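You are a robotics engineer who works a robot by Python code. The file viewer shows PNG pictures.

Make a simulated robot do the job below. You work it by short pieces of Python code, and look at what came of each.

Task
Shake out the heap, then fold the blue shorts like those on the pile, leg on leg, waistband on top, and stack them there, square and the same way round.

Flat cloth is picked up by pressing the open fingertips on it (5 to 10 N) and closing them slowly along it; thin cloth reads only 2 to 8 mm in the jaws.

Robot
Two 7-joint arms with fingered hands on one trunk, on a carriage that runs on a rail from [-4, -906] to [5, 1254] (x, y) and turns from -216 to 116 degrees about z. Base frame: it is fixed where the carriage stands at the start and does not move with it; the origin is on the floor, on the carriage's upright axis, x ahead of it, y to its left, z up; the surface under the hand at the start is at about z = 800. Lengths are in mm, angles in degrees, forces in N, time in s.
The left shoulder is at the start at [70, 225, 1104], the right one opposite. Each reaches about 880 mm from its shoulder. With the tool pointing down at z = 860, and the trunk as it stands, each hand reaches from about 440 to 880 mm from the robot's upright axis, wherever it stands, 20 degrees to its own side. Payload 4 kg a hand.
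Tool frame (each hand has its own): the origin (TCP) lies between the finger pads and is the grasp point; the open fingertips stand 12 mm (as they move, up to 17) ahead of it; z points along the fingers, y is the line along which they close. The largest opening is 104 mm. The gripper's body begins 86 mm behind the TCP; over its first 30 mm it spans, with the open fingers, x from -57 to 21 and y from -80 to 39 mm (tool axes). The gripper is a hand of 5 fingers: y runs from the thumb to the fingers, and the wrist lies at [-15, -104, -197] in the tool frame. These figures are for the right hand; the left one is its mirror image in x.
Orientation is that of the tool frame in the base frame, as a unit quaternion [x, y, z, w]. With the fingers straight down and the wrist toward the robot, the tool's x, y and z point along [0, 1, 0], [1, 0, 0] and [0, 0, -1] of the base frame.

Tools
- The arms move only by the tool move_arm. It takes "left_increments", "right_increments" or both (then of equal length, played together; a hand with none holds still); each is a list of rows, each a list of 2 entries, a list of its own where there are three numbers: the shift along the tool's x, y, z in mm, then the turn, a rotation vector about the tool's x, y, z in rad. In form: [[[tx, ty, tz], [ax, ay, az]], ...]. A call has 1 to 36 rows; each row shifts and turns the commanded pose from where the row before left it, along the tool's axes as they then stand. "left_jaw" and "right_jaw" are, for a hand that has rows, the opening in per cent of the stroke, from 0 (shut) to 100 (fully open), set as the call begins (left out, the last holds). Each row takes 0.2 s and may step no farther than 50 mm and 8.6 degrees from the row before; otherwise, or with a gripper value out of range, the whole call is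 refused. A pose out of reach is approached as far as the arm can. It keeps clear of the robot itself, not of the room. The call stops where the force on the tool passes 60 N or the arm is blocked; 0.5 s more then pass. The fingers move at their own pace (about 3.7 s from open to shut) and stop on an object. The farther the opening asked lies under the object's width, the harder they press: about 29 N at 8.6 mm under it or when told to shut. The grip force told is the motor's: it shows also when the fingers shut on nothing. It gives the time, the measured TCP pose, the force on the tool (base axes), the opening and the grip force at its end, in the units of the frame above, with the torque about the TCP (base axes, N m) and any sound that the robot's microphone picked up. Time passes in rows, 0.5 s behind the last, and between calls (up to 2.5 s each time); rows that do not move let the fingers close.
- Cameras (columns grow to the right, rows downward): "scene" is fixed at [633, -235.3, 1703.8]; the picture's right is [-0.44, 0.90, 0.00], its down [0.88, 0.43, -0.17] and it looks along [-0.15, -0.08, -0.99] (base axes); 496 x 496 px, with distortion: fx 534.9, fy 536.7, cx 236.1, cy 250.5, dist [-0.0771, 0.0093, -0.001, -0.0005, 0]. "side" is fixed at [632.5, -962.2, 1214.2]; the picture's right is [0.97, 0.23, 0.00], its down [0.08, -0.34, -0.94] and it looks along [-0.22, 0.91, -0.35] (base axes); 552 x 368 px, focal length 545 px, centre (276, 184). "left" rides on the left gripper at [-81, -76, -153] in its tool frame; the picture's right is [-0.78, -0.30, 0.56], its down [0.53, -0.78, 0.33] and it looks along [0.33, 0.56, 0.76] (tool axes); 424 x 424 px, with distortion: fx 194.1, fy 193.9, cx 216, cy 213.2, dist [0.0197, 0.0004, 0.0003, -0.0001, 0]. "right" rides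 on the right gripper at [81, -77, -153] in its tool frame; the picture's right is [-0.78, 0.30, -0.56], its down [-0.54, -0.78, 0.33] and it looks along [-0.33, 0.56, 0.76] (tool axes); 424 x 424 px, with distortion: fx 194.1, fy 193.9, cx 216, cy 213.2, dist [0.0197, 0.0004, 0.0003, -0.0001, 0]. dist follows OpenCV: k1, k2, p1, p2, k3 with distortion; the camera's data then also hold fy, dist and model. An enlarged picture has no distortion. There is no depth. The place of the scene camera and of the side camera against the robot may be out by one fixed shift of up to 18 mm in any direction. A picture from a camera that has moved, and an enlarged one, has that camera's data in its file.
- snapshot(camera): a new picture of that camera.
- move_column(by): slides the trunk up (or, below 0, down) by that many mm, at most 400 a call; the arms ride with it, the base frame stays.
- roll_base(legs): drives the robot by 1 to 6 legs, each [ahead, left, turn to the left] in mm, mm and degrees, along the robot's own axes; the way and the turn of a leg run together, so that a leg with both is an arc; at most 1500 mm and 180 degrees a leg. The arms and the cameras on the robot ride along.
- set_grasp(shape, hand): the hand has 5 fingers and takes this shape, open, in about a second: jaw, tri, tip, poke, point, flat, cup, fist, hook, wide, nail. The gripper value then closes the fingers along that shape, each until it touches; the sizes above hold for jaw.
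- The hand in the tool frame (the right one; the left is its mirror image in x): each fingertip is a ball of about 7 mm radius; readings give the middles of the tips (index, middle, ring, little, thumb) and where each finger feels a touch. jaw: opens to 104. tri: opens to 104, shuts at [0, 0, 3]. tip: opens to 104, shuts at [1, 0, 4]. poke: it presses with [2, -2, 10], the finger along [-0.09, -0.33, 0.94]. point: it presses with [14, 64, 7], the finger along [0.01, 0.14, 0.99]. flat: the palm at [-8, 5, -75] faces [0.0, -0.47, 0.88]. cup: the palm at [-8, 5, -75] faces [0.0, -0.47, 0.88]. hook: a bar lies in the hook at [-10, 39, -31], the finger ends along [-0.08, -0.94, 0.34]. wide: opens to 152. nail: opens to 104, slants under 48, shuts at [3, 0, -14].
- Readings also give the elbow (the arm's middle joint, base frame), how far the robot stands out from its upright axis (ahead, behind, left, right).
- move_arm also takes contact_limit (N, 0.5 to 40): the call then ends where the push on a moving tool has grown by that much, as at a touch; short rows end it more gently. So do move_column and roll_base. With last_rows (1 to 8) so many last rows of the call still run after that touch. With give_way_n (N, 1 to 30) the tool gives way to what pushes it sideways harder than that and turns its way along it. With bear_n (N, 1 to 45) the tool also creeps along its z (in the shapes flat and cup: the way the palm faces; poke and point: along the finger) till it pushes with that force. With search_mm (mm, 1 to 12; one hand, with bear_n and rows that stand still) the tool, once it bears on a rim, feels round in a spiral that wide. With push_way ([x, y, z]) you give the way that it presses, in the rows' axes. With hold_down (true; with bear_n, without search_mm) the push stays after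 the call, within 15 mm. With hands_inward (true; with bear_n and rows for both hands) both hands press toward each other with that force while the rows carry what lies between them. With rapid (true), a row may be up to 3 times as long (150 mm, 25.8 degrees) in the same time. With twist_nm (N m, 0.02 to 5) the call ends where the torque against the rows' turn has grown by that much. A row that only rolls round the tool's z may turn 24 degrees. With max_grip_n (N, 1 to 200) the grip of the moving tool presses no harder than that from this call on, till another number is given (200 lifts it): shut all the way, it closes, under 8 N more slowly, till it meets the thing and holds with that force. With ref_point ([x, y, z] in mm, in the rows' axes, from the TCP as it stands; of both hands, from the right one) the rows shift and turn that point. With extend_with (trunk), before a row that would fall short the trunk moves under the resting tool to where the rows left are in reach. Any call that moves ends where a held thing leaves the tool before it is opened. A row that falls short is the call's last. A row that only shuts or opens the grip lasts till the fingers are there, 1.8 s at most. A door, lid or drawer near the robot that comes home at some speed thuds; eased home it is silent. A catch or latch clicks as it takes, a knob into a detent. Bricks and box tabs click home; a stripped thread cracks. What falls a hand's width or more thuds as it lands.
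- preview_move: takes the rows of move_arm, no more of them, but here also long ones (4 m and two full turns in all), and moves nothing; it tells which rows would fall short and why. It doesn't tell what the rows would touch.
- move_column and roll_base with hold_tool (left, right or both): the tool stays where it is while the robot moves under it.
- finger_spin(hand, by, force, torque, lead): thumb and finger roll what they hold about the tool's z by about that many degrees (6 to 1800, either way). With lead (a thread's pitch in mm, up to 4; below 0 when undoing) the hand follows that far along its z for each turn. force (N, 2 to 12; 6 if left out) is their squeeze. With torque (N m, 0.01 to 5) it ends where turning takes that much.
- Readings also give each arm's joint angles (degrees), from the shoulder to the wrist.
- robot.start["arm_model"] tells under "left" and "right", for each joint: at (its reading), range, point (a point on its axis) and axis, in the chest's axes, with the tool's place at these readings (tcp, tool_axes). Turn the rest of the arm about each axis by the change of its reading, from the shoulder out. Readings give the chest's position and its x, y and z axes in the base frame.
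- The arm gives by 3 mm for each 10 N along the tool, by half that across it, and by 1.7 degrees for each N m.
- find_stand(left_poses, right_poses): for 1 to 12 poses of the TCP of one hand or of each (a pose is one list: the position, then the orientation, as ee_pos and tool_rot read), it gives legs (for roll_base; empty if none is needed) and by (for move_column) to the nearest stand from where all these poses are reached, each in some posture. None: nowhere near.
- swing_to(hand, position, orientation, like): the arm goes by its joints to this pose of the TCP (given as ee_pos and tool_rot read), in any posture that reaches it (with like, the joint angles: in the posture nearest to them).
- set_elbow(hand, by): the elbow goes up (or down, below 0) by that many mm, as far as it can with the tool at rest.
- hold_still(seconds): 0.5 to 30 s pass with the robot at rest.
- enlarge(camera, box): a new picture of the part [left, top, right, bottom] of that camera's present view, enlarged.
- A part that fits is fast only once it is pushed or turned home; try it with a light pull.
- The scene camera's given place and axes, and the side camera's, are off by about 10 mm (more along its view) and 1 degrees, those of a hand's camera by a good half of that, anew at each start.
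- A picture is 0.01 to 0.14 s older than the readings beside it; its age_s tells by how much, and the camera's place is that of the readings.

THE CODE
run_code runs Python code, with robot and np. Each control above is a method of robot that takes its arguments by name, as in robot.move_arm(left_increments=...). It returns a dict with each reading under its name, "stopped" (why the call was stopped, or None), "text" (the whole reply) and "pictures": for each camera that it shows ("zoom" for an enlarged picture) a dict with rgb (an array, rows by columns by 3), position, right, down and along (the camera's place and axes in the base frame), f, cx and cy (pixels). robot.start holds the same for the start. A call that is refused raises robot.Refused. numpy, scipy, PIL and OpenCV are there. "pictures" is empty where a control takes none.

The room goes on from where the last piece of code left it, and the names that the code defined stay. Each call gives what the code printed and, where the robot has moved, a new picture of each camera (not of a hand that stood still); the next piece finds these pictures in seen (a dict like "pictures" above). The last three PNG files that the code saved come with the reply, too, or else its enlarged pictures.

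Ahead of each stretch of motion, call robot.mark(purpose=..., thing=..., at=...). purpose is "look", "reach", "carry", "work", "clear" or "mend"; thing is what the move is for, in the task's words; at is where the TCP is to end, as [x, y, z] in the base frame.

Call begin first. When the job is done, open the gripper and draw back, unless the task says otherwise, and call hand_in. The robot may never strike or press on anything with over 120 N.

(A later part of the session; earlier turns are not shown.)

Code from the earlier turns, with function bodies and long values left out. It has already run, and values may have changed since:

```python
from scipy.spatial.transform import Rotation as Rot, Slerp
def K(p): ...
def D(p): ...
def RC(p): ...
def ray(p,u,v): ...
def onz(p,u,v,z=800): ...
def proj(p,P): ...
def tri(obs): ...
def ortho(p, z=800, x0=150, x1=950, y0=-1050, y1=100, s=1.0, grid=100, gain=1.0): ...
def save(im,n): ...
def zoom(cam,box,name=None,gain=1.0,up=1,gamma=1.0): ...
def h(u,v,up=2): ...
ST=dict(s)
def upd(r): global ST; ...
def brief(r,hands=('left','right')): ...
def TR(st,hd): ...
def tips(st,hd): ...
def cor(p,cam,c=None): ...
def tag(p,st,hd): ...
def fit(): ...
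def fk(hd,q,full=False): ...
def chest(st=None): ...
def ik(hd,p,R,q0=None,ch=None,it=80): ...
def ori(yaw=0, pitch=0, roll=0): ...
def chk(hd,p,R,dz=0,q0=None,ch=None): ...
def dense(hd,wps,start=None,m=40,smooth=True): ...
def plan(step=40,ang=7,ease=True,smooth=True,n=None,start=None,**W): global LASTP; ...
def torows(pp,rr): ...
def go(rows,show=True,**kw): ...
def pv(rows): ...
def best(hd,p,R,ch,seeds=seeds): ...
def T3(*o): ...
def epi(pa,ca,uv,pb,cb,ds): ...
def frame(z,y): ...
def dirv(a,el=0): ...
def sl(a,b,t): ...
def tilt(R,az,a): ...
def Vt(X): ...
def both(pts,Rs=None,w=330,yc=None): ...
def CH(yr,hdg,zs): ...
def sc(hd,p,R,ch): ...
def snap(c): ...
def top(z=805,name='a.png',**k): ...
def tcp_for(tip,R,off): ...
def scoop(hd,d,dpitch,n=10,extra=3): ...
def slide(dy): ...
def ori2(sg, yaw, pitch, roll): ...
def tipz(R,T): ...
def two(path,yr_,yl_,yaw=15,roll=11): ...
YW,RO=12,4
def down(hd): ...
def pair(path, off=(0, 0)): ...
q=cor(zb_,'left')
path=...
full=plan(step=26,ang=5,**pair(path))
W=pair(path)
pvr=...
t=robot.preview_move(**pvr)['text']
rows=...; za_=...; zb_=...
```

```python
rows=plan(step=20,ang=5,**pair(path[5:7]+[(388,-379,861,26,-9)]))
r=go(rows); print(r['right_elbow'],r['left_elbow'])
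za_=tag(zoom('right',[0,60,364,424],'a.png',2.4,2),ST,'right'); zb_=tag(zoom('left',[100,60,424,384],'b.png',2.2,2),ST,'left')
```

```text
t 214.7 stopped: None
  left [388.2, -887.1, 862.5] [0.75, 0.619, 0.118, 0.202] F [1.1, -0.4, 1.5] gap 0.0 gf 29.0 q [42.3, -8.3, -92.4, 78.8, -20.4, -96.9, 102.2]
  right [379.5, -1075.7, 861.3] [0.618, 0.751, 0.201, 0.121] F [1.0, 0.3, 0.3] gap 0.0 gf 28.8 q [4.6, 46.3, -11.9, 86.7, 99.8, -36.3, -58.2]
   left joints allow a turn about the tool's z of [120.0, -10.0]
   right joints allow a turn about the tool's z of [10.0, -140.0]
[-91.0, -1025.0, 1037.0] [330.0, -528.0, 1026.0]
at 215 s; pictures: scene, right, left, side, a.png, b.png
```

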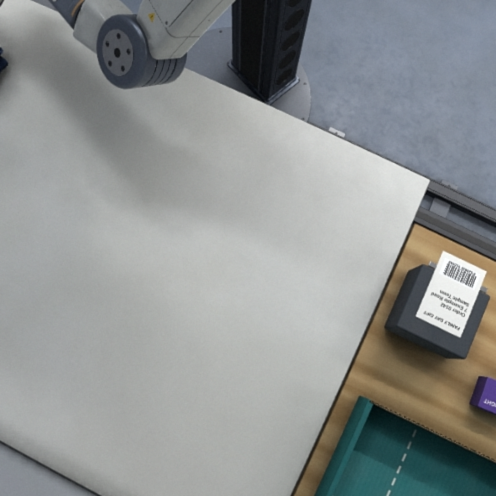

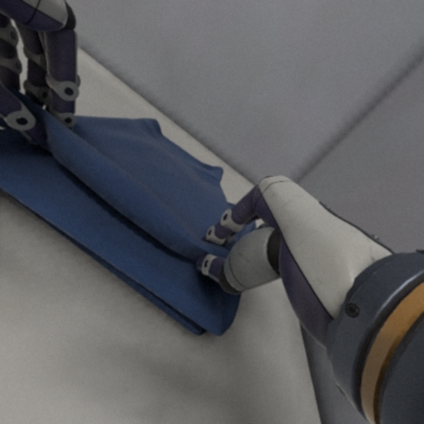

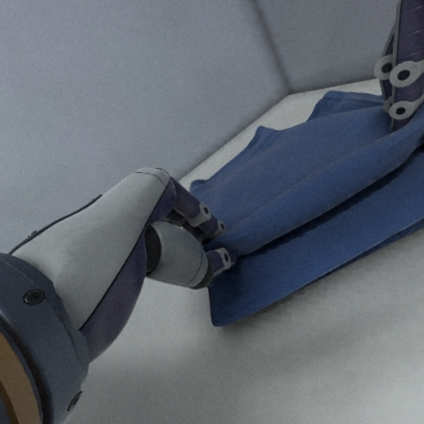

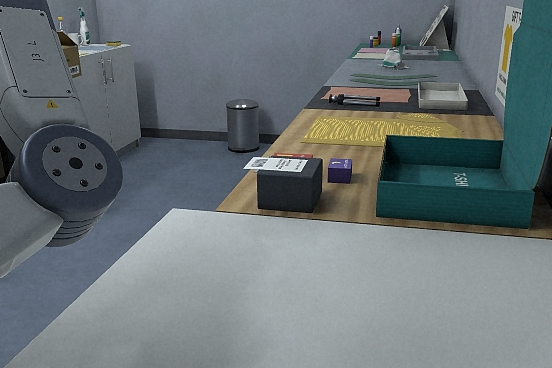

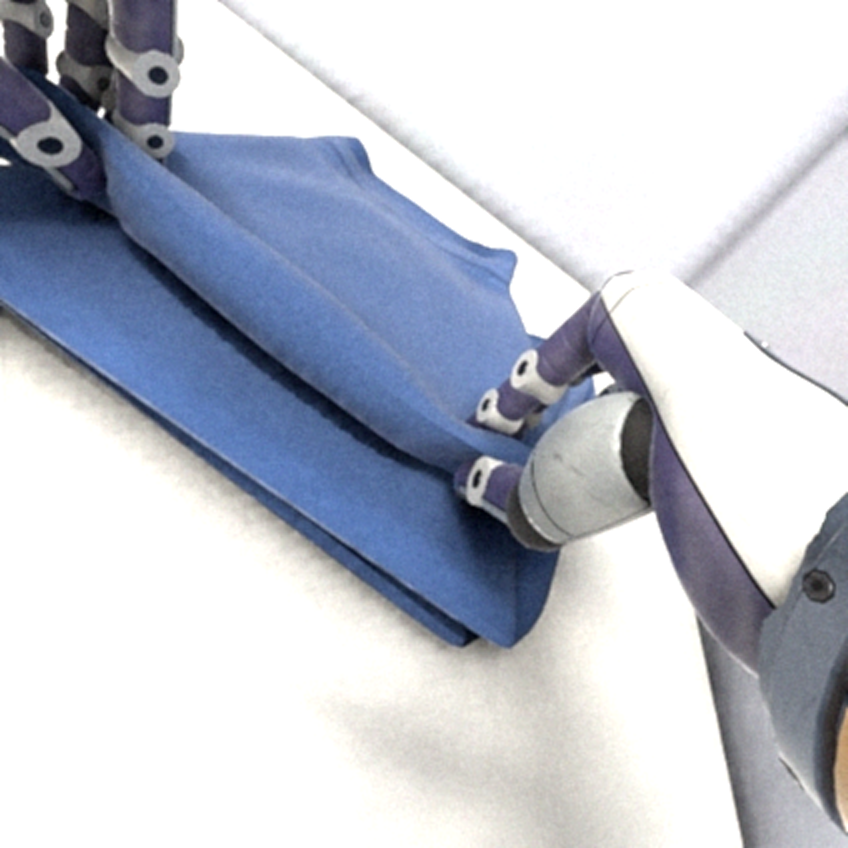

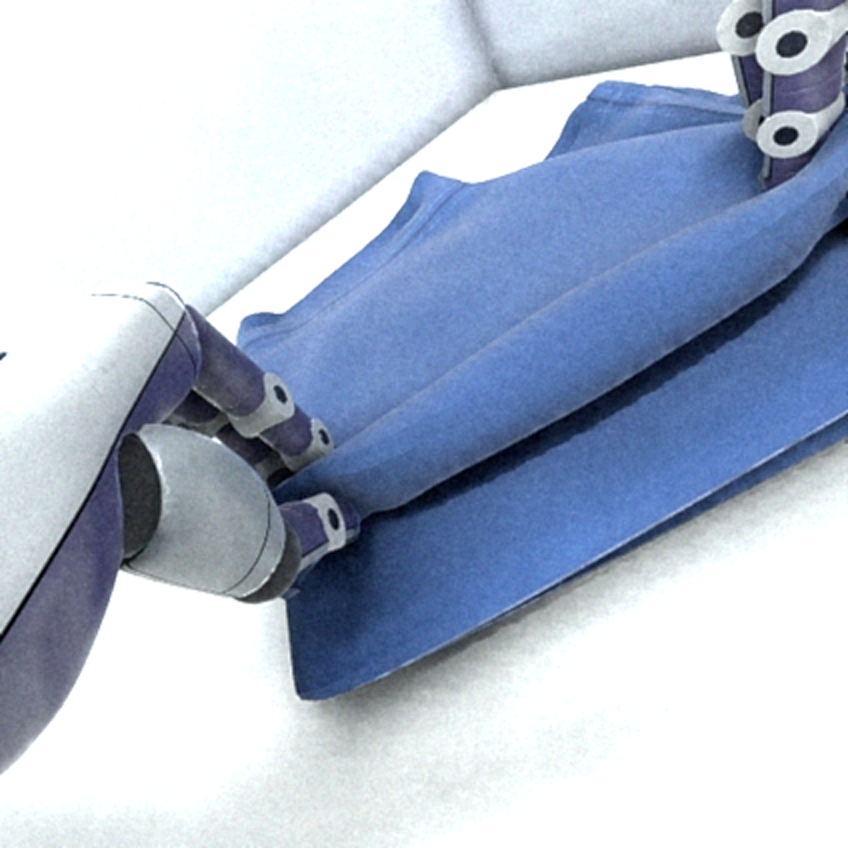

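```python
print('waist far-left');T3(('right',za_,h(357,138)),('left',zb_,h(240,320)))
print('waist far-right');T3(('right',za_,h(515,255)),('left',zb_,h(425,172)))
print('pile near-left',onz(cor(zb_,'left'),*h(300,696),830).round(),'pile near-right',onz(cor(za_,'right'),*h(512,646),830).round())
for uv in((130,238),(260,350),(400,450)): print('fold edge R cam',[onz(cor(za_,'right'),*h(*uv),z).round().tolist() for z in (842,850)])
for uv in((400,505),(600,392),(800,265)): print('fold edge L cam',[onz(cor(zb_,'left'),*h(*uv),z).round().tolist() for z in (842,850)])
print('hem corner',[onz(cor(zb_,'left'),*h(600,83),z).round().tolist() for z in (830,845)])
save(ortho(cor(zb_,'left'),z=838,x0=280,x1=680,y0=-1200,y1=-780,s=2.2,grid=50,gain=2),'a.png')
save(ortho(cor(za_,'right'),z=838,x0=280,x1=680,y0=-1200,y1=-780,s=2.2,grid=50,gain=2),'b.png')
```

```text
waist far-left
[ 624. -874.  858.] [0.4, 0.4]
waist far-right
[  597. -1039.   868.] [0.3, 0.3]
pile near-left [ 345. -847.  830.] pile near-right [  327. -1119.   830.]
fold edge R cam [[377.0, -911.0, 842.0], [368.0, -918.0, 850.0]]
fold edge R cam [[366.0, -978.0, 842.0], [358.0, -981.0, 850.0]]
fold edge R cam [[364.0, -1045.0, 842.0], [356.0, -1045.0, 850.0]]
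fold edge L cam [[378.0, -907.0, 842.0], [369.0, -908.0, 850.0]]
fold edge L cam [[368.0, -981.0, 842.0], [360.0, -978.0, 850.0]]
fold edge L cam [[364.0, -1047.0, 842.0], [356.0, -1040.0, 850.0]]
hem corner [[630.0, -1188.0, 830.0], [588.0, -1160.0, 845.0]]
at 215 s; pictures: a.png, b.png
```

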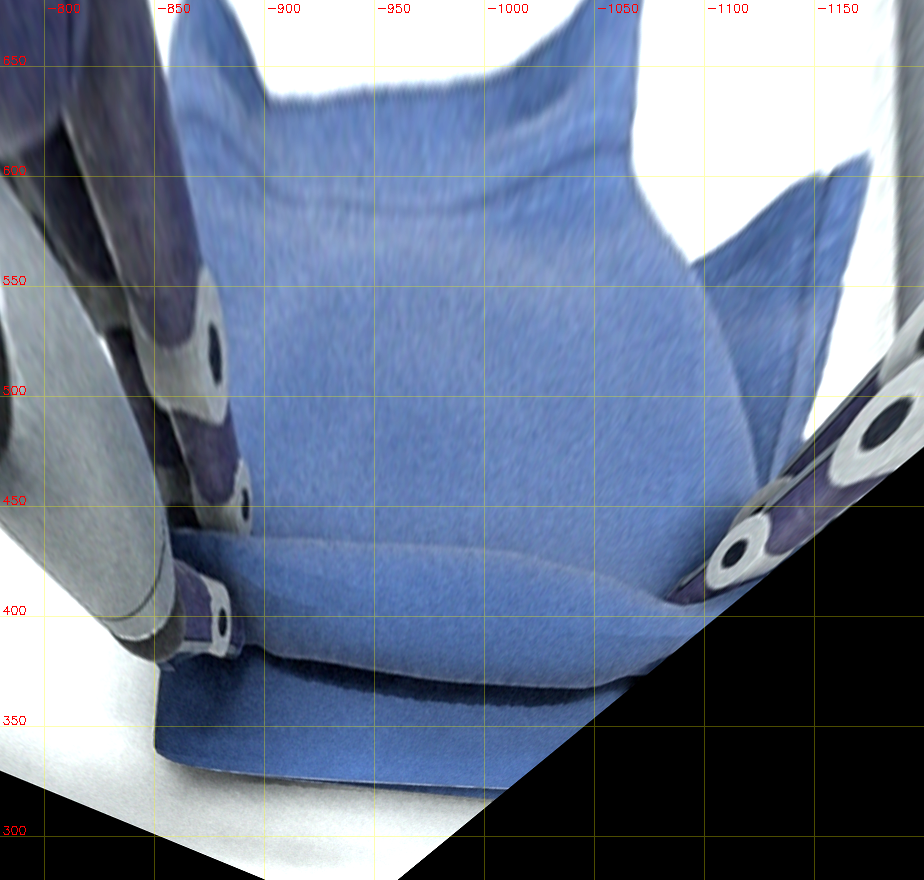

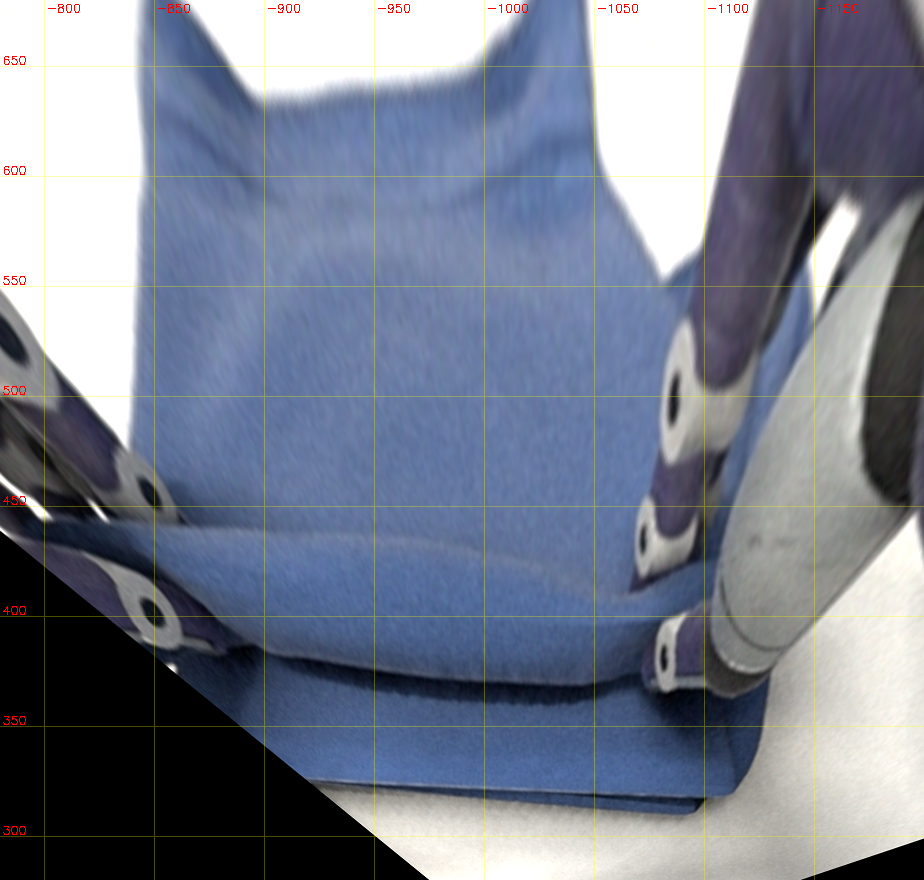

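```python
rows=plan(n=3,ease=False,**pair([(378,-376,859,26,-8)]))
r=go(rows,show=False)
a=plan(n=6,ease=False,**pair([(372,-376,861,18,-8)]))
st={k:(v[0][-1],v[1][-1]) for k,v in LASTP.items()}
W=pair([(358,-376,872,15,-8),(356,-376,905,12,-8)])
W['left'].append(([450,-820,1000],ori2(-1,25,5,4))); W['right'].append(([430,-1030,1000],ori2(1,0,5,2)))
b=plan(step=22,ang=5,start=st,**W)
rows={k:a[k]+b[k] for k in a}
t=robot.preview_move(**rows)['text']; print(t)
if t.startswith('every row'):
    robot.mark(purpose='clear',thing='folded blue shorts on the pile',at=[430,-1030,1000])
    r=go(rows,left_jaw=42,right_jaw=42); print(r['right_elbow'])
    pr_=snap('right'); pl_=snap('left')
    save(ortho(pl_,z=850,x0=280,x1=680,y0=-1200,y1=-780,s=2.2,grid=50,gain=2),'a.png')
    save(ortho(pr_,z=850,x0=280,x1=680,y0=-1200,y1=-780,s=2.2,grid=50,gain=2),'b.png')
```

```text
every row is in reach
left fingertips at the last pose, as now bent (base frame): [[451.0, -829.0, 996.0], [458.0, -812.0, 993.0], [462.0, -797.0, 997.0], [467.0, -780.0, 1009.0], [437.0, -816.0, 995.0]]
right fingertips at the last pose, as now bent (base frame): [[434.0, -1024.0, 996.0], [435.0, -1036.0, 996.0], [429.0, -1057.0, 998.0], [430.0, -1072.0, 1010.0], [414.0, -1029.0, 995.0]]
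t 220.6 stopped: None
  left [448.4, -820.0, 999.1] [0.84, 0.538, 0.007, 0.065] F [0.1, 0.3, 0.2] gap 44.5 gf 0.1 q [60.3, 11.9, -76.0, 107.0, 19.8, -95.9, 80.1]
  right [430.4, -1029.8, 999.7] [0.705, 0.708, 0.044, 0.019] F [0.0, -0.1, -0.4] gap 44.1 gf 0.1 q [34.3, 49.0, -28.7, 104.1, 56.2, -66.8, 7.9]
   left joints allow a turn about the tool's z of [240.0, -30.0]
   right joints allow a turn about the tool's z of [80.0, -170.0]
[3.0, -1074.0, 1093.0]
at 221 s; pictures: scene, right, left, side, a.png, b.png
```

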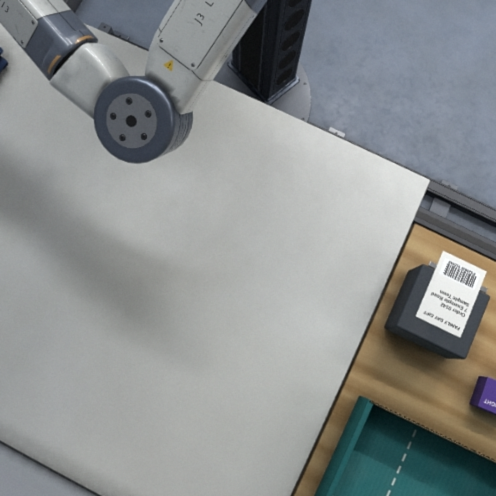

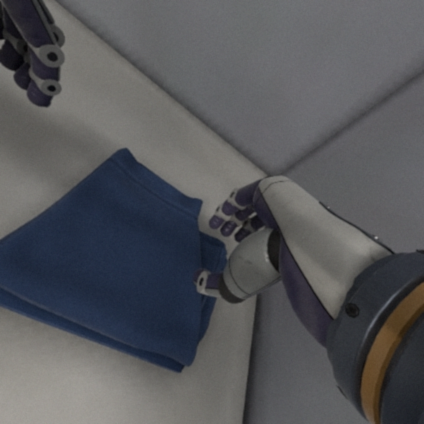

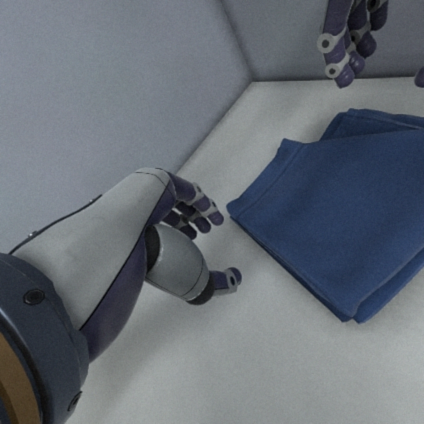

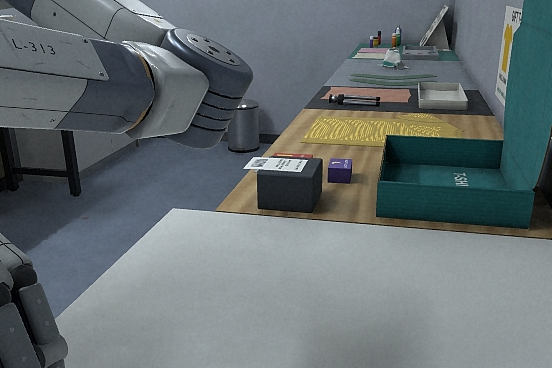

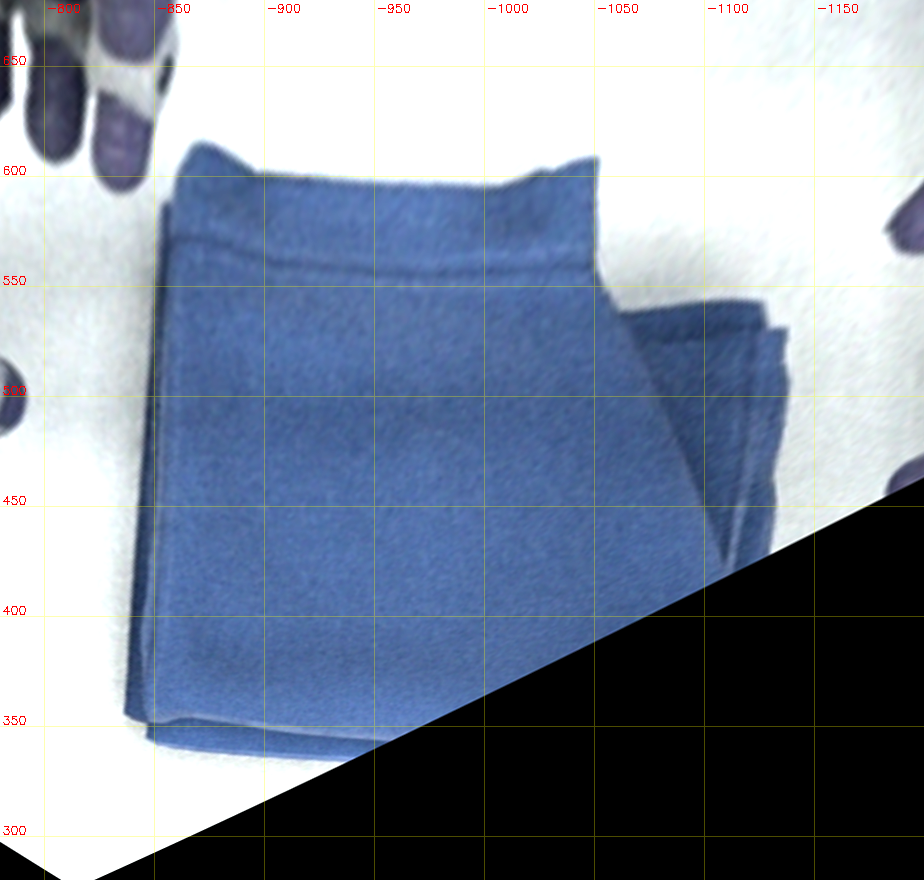

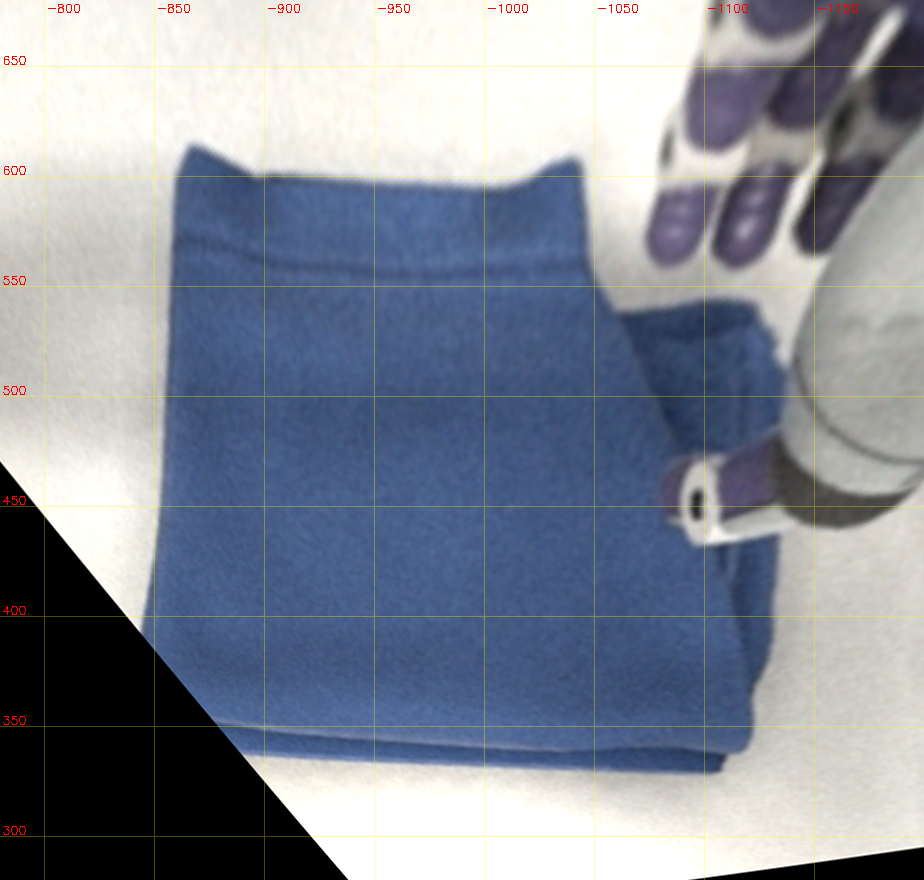

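```python
za_=tag(zoom('right',[0,130,260,390],'a.png',2.4,2),ST,'right'); zb_=tag(zoom('left',[200,100,424,330],'b.png',2.2,2),ST,'left')
rows=plan(step=28,ang=5,left=[([480,-700,1090],ori2(-1,25,5,2))],right=[([430,-980,1100],ori2(1,-5,5,0))])
t=robot.preview_move(**rows)['text']; print(t)
if t.startswith('every row'):
    robot.mark(purpose='clear',thing='pile of blue shorts',at=[430,-980,1100])
    r=go(rows,left_jaw=100,right_jaw=100); print(r['right_elbow'])
    pr_=snap('right'); pl_=snap('left')
    save(ortho(pl_,z=850,x0=280,x1=680,y0=-1200,y1=-780,s=2.2,grid=50,gain=2),'c.png')
```

```text
every row is in reach
left fingertips at the last pose, as now bent (base frame): [[505.0, -718.0, 1090.0], [512.0, -703.0, 1089.0], [519.0, -687.0, 1093.0], [526.0, -674.0, 1104.0], [454.0, -688.0, 1085.0]]
right fingertips at the last pose, as now bent (base frame): [[460.0, -977.0, 1098.0], [459.0, -994.0, 1098.0], [457.0, -1011.0, 1102.0], [456.0, -1026.0, 1114.0], [401.0, -978.0, 1094.0]]
t 222.5 stopped: None
  left [480.4, -699.9, 1090.6] [0.842, 0.537, 0.013, 0.054] F [-0.1, 0.2, 0.1] gap 99.1 gf 0.0 q [64.9, 29.9, -63.1, 125.6, 35.1, -103.4, 73.3]
  right [430.0, -980.5, 1100.1] [0.737, 0.674, 0.026, 0.031] F [0.0, 0.2, -0.3] gap 98.7 gf 0.0 q [47.1, 45.0, -30.5, 114.5, 51.4, -85.9, 24.1]
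   left joints allow a turn about the tool's z of [240.0, -90.0]
   right joints allow a turn about the tool's z of [140.0, -190.0]
[54.0, -1078.0, 1117.0]
at 223 s; pictures: scene, right, left, side, a.png, b.png, c.png
```

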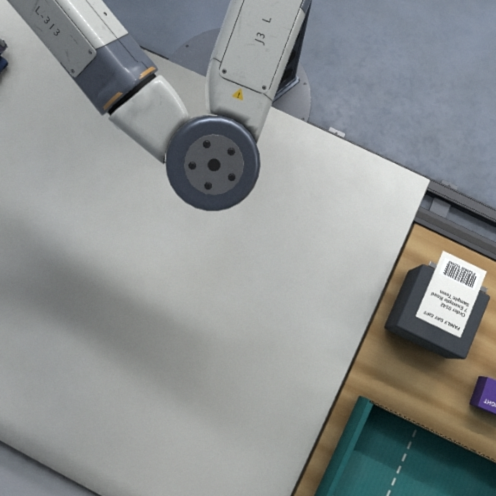

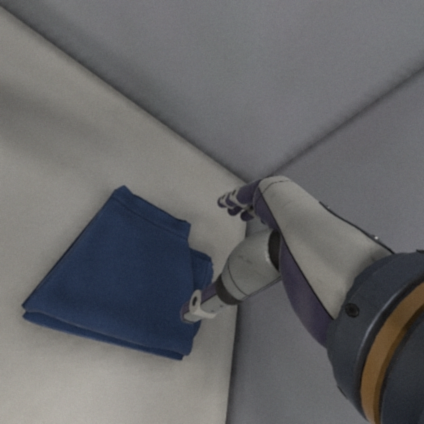

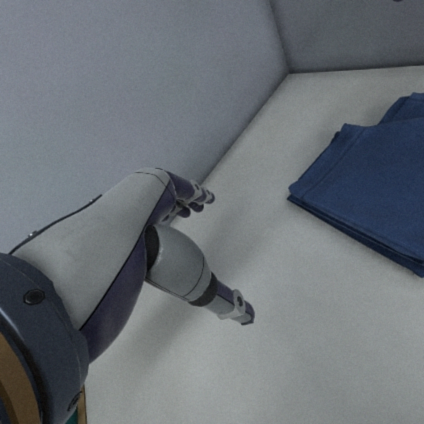

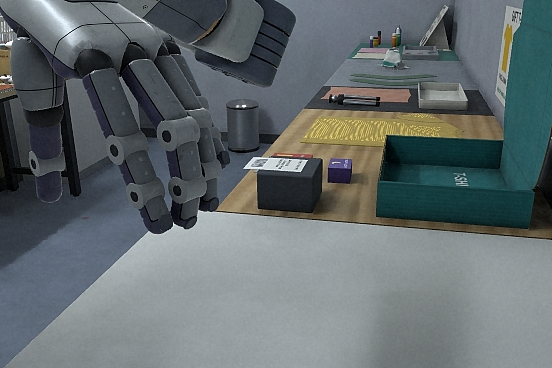

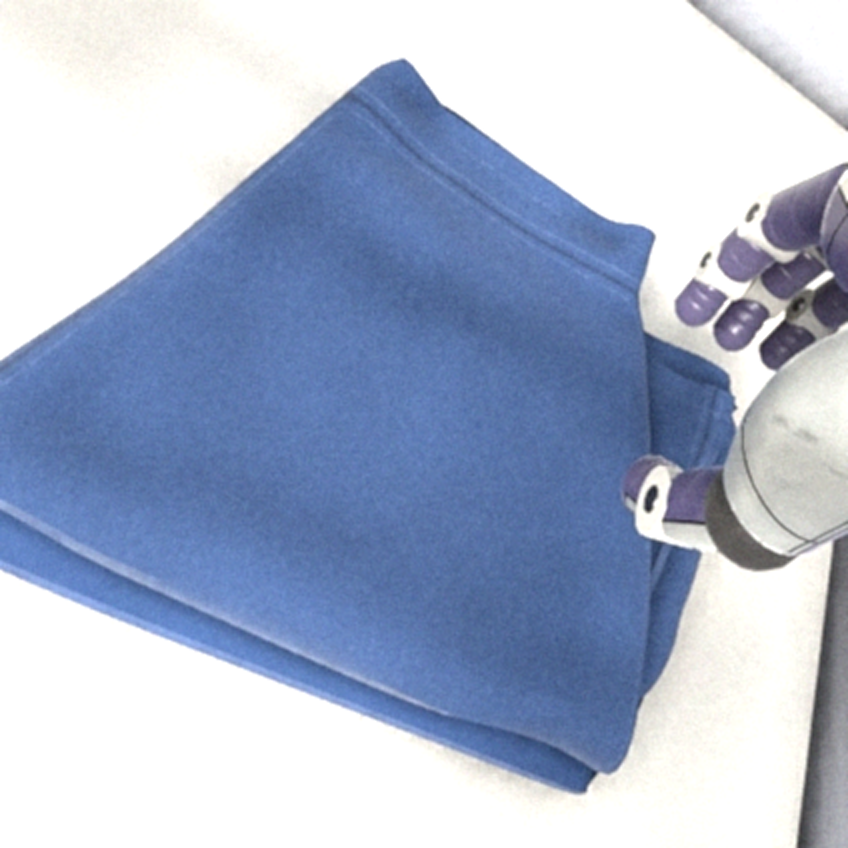

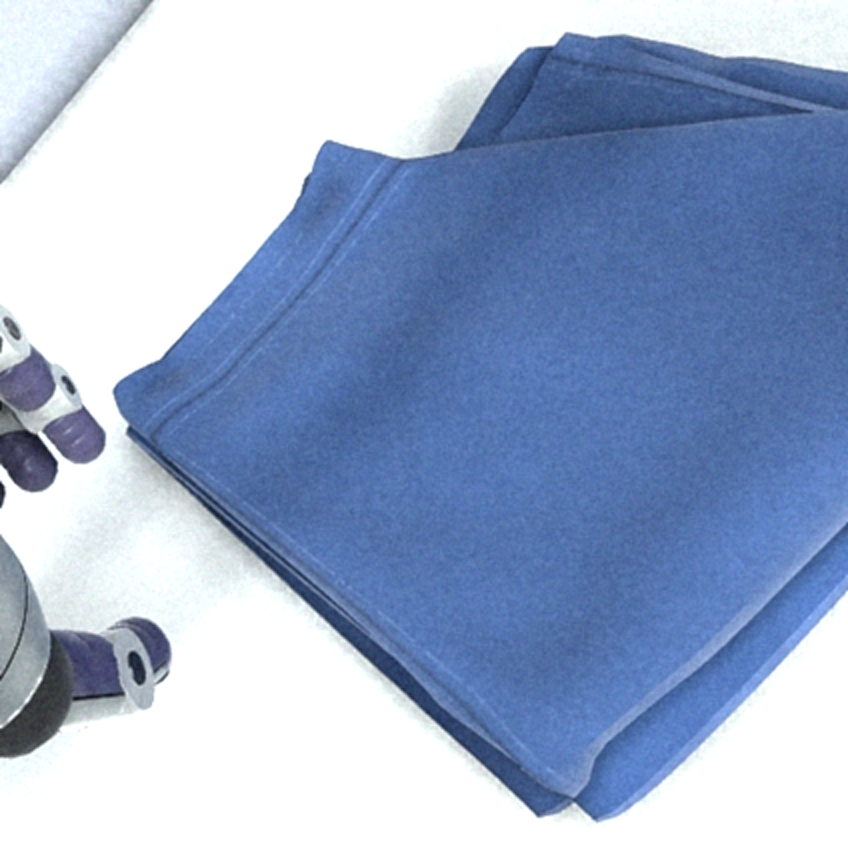

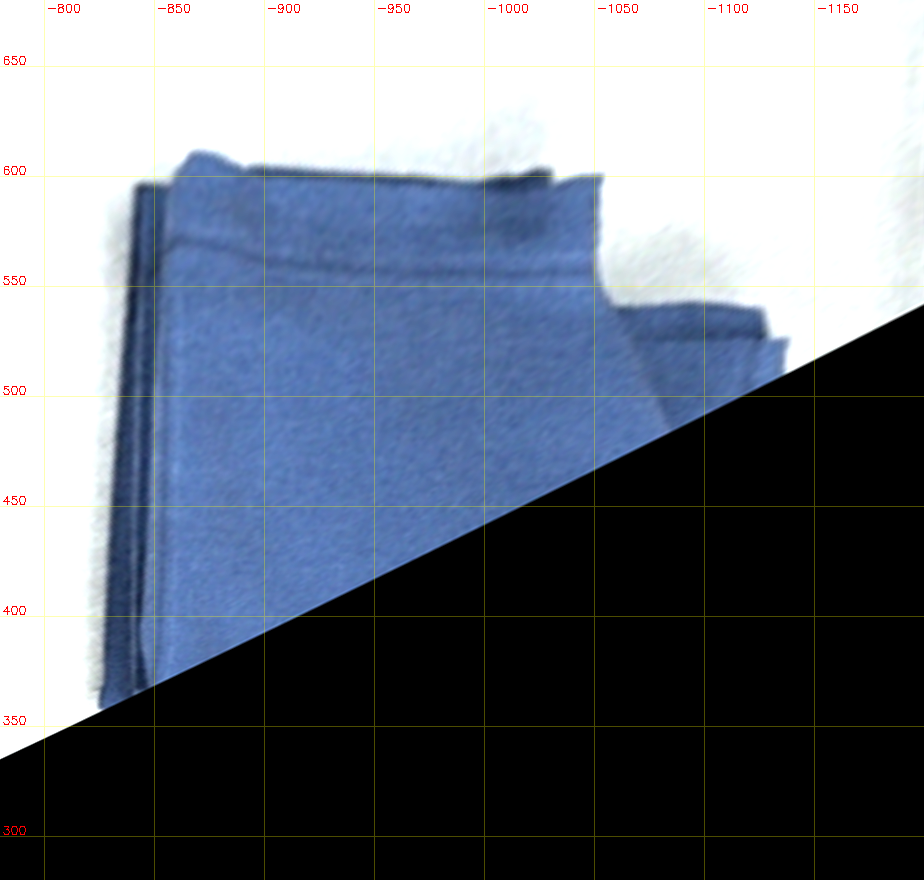

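Request:
hand_in()

```text
Handed in.
```

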